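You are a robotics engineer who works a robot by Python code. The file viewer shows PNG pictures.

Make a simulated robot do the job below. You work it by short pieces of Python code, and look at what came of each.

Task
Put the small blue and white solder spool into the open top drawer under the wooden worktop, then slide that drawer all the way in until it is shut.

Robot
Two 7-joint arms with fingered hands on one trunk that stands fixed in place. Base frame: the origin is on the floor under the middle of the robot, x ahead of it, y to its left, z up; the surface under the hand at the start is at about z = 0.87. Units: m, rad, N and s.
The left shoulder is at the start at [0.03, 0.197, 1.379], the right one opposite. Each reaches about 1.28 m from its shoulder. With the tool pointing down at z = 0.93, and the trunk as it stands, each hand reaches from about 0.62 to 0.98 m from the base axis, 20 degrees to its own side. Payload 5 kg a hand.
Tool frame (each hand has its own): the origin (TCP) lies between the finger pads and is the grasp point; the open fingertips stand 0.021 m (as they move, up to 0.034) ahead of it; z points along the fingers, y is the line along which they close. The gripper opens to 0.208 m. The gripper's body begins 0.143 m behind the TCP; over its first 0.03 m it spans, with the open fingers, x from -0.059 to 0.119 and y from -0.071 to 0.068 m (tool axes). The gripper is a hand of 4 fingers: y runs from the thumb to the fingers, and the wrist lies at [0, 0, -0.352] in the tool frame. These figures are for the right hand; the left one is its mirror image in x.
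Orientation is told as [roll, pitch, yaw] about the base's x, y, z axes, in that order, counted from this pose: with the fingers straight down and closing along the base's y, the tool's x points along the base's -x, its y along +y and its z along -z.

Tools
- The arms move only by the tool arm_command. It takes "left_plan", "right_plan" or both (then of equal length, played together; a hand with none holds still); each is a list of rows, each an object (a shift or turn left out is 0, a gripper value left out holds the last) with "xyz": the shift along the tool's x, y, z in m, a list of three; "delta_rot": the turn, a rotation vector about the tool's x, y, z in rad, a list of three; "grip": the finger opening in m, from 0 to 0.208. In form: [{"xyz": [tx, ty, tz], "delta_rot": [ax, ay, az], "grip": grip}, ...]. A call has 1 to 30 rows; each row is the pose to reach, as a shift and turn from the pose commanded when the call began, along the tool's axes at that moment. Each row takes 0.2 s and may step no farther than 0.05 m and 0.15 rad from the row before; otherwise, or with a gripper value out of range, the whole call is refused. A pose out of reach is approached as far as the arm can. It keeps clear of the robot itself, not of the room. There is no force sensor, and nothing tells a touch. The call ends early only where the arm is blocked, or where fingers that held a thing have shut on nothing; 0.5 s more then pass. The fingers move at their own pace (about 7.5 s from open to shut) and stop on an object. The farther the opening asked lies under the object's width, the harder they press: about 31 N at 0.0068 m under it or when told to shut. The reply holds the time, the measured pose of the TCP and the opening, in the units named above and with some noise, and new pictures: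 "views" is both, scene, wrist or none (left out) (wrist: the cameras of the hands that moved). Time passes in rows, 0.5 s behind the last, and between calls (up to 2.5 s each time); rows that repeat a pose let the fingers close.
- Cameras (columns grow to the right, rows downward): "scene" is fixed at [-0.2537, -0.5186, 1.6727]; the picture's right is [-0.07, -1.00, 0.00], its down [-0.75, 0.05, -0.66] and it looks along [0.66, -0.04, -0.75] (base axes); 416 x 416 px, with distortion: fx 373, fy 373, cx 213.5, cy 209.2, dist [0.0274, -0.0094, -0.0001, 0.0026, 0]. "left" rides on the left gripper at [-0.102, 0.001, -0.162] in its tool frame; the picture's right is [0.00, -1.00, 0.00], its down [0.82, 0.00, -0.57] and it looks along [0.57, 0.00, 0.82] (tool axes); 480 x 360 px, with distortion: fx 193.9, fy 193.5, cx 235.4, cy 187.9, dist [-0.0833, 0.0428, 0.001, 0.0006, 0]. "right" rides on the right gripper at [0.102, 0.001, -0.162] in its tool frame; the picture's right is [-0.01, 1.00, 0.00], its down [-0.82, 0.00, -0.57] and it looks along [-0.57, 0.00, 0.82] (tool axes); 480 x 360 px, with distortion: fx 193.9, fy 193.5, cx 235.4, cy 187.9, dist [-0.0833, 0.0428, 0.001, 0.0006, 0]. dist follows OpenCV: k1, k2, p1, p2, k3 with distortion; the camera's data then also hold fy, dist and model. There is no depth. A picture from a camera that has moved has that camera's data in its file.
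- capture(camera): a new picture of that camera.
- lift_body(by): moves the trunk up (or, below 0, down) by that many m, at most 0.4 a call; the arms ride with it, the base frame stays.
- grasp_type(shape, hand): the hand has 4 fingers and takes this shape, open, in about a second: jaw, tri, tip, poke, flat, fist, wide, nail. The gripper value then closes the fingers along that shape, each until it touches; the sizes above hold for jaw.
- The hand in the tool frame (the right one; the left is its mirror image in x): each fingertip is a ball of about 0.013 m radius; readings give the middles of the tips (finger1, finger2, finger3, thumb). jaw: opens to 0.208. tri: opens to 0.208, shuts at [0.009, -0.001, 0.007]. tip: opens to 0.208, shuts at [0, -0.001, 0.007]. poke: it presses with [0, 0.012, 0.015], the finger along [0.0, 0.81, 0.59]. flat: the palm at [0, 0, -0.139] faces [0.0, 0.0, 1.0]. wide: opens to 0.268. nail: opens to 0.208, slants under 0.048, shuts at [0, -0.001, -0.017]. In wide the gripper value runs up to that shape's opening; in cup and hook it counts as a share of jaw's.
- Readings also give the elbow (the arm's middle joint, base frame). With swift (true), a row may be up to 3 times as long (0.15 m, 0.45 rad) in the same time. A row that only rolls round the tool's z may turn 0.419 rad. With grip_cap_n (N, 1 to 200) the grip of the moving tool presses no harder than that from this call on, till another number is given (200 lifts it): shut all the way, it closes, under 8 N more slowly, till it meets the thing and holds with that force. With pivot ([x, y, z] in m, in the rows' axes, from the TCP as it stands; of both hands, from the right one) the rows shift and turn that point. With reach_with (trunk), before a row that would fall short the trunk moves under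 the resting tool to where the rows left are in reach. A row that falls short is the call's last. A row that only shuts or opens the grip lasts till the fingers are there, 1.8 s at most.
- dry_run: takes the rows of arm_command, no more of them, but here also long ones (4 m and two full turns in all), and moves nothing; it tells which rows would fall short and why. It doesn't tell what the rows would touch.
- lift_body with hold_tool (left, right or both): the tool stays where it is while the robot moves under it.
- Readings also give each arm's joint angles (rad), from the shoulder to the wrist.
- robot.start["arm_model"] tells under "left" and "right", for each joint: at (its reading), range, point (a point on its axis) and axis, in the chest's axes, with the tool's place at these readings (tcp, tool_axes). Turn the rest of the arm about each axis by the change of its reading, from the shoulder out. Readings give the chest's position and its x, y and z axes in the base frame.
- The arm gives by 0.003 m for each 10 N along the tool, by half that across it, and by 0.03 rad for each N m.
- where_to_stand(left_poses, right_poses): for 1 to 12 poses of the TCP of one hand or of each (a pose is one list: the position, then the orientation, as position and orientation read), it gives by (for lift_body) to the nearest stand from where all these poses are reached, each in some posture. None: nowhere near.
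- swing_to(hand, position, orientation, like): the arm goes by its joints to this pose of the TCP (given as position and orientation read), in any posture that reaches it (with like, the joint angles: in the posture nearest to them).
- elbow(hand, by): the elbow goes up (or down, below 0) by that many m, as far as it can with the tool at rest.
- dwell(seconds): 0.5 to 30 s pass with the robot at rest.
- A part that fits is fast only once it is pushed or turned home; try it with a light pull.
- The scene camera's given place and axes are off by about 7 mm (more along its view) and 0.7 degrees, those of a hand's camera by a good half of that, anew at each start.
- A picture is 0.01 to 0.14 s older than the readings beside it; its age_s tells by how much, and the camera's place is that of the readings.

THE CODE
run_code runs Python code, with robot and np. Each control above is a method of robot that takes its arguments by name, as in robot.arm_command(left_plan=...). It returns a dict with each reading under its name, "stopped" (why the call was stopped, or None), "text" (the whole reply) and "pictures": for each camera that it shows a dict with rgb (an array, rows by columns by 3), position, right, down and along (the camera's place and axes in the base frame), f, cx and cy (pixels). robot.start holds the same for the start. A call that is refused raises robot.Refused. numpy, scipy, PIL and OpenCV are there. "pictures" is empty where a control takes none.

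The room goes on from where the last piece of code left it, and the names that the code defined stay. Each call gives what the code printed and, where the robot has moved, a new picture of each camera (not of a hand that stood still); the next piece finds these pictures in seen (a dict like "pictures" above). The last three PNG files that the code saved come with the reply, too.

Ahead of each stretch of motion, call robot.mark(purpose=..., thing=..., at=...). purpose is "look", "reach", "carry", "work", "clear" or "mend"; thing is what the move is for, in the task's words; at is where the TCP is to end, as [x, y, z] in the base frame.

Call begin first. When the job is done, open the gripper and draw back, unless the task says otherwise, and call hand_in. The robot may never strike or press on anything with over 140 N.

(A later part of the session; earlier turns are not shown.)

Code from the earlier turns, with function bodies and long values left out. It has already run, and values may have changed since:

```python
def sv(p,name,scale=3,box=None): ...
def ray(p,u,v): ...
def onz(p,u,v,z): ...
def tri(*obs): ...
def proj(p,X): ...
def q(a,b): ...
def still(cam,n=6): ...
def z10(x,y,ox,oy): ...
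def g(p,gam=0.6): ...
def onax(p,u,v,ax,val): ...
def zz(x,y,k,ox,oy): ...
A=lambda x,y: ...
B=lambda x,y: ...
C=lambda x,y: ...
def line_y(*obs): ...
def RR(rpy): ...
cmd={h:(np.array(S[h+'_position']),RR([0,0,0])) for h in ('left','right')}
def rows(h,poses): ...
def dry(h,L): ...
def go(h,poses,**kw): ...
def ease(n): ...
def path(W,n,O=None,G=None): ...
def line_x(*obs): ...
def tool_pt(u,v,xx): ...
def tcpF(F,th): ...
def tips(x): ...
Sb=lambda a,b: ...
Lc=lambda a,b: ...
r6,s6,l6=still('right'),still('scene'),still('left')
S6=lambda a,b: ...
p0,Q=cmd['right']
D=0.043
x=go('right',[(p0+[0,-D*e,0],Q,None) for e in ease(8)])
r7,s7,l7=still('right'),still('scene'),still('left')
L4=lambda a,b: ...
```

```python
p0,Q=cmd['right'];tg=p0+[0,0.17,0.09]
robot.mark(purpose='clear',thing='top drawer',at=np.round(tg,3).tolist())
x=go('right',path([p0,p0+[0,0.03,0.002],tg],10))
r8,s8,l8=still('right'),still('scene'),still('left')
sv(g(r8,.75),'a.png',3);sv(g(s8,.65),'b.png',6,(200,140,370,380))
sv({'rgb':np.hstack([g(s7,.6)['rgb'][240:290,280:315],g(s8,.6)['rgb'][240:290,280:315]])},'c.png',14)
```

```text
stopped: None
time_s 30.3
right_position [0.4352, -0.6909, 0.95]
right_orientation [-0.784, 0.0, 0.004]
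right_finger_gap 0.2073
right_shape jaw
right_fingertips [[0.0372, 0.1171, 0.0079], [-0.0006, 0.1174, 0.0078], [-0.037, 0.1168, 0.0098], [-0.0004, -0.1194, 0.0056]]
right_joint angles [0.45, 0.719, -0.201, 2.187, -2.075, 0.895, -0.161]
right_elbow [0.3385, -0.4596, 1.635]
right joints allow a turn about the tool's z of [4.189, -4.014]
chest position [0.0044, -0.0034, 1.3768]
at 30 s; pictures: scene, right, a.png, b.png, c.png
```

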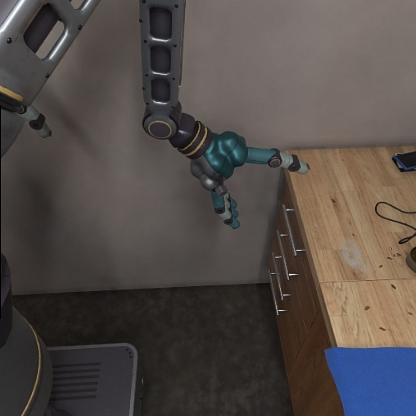

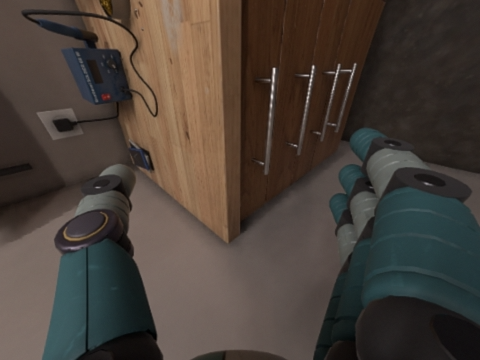

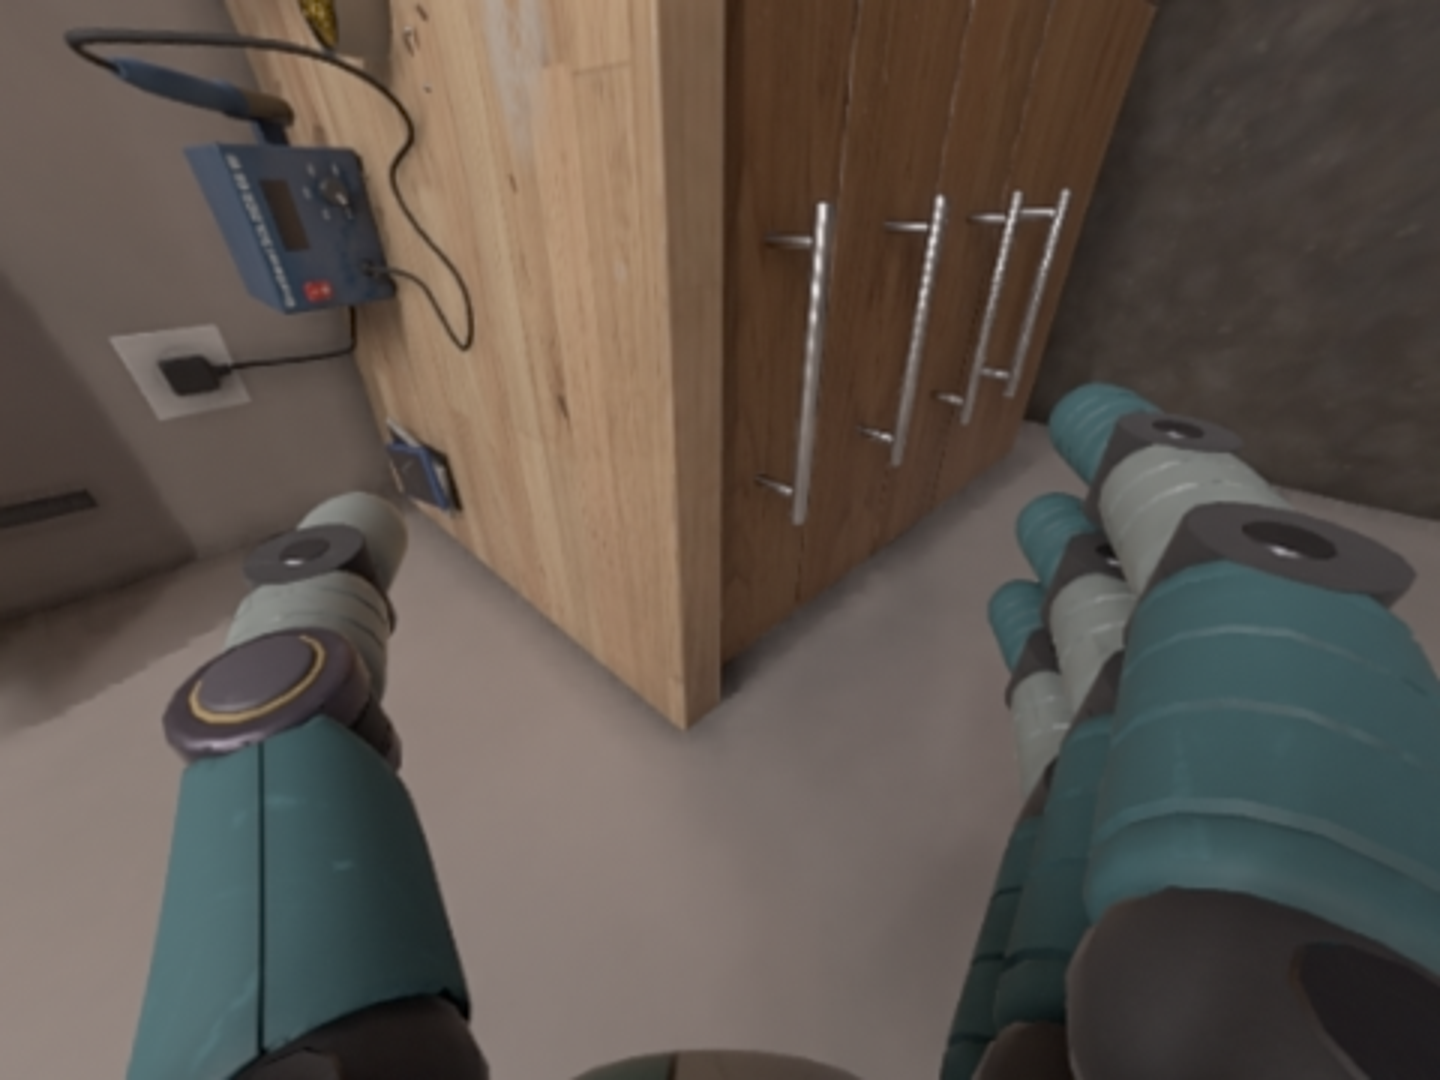

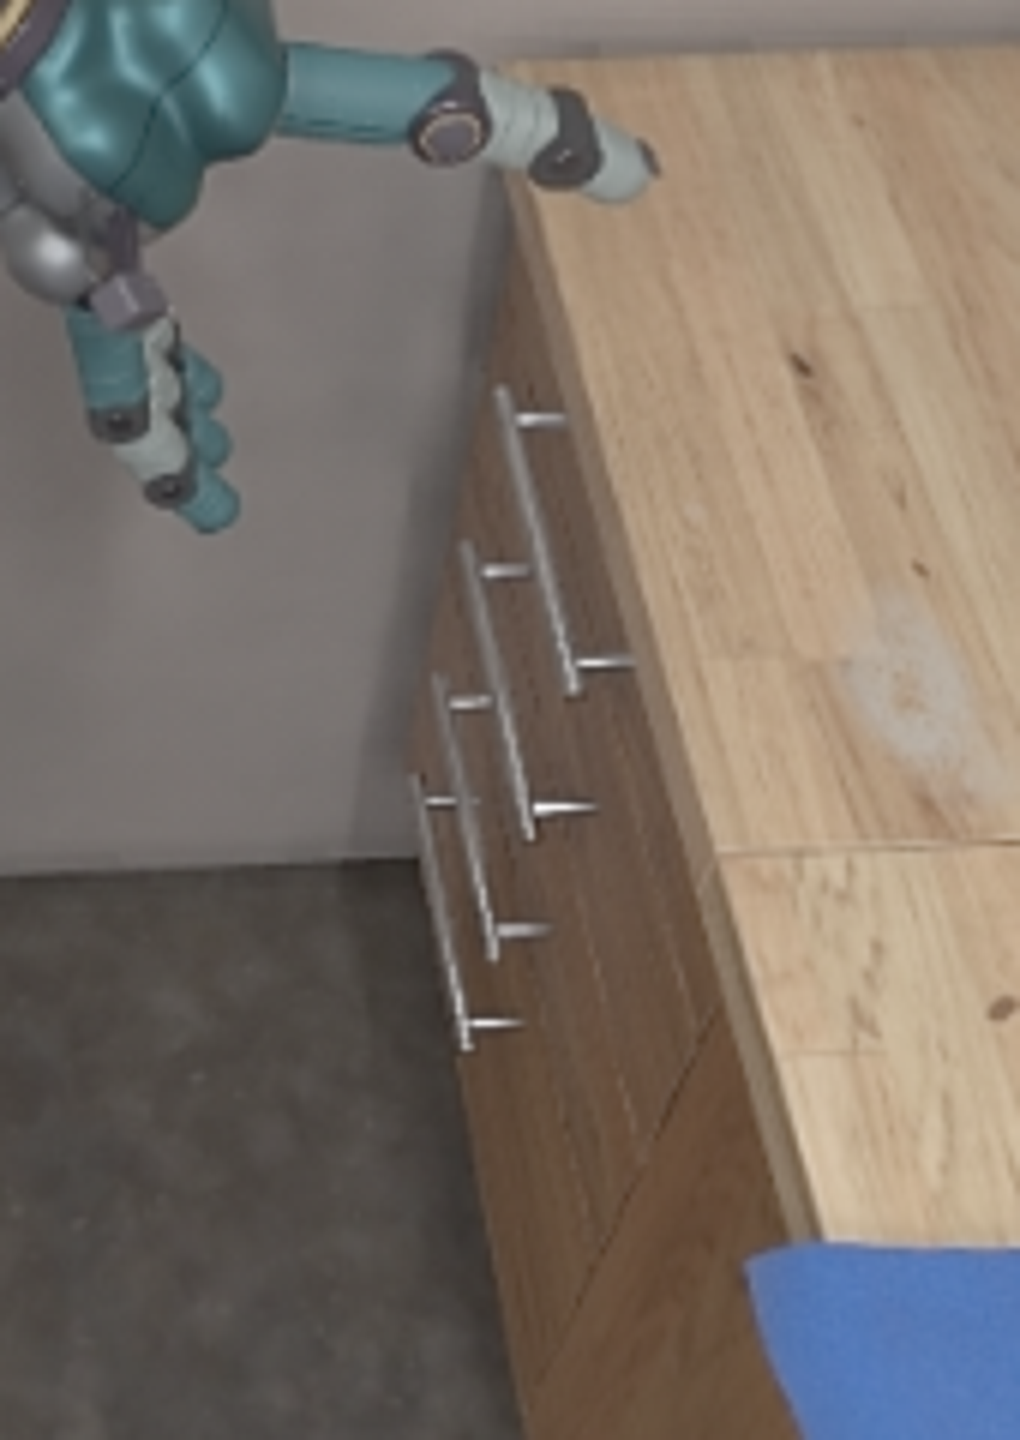

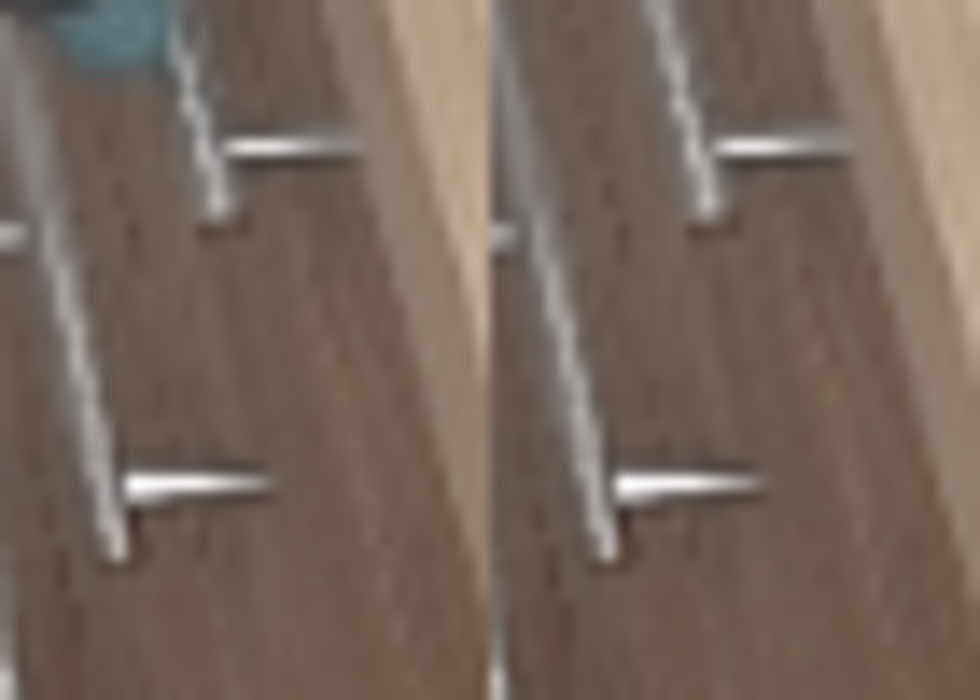

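Request:
hand_in()

```text
Handed in.
```

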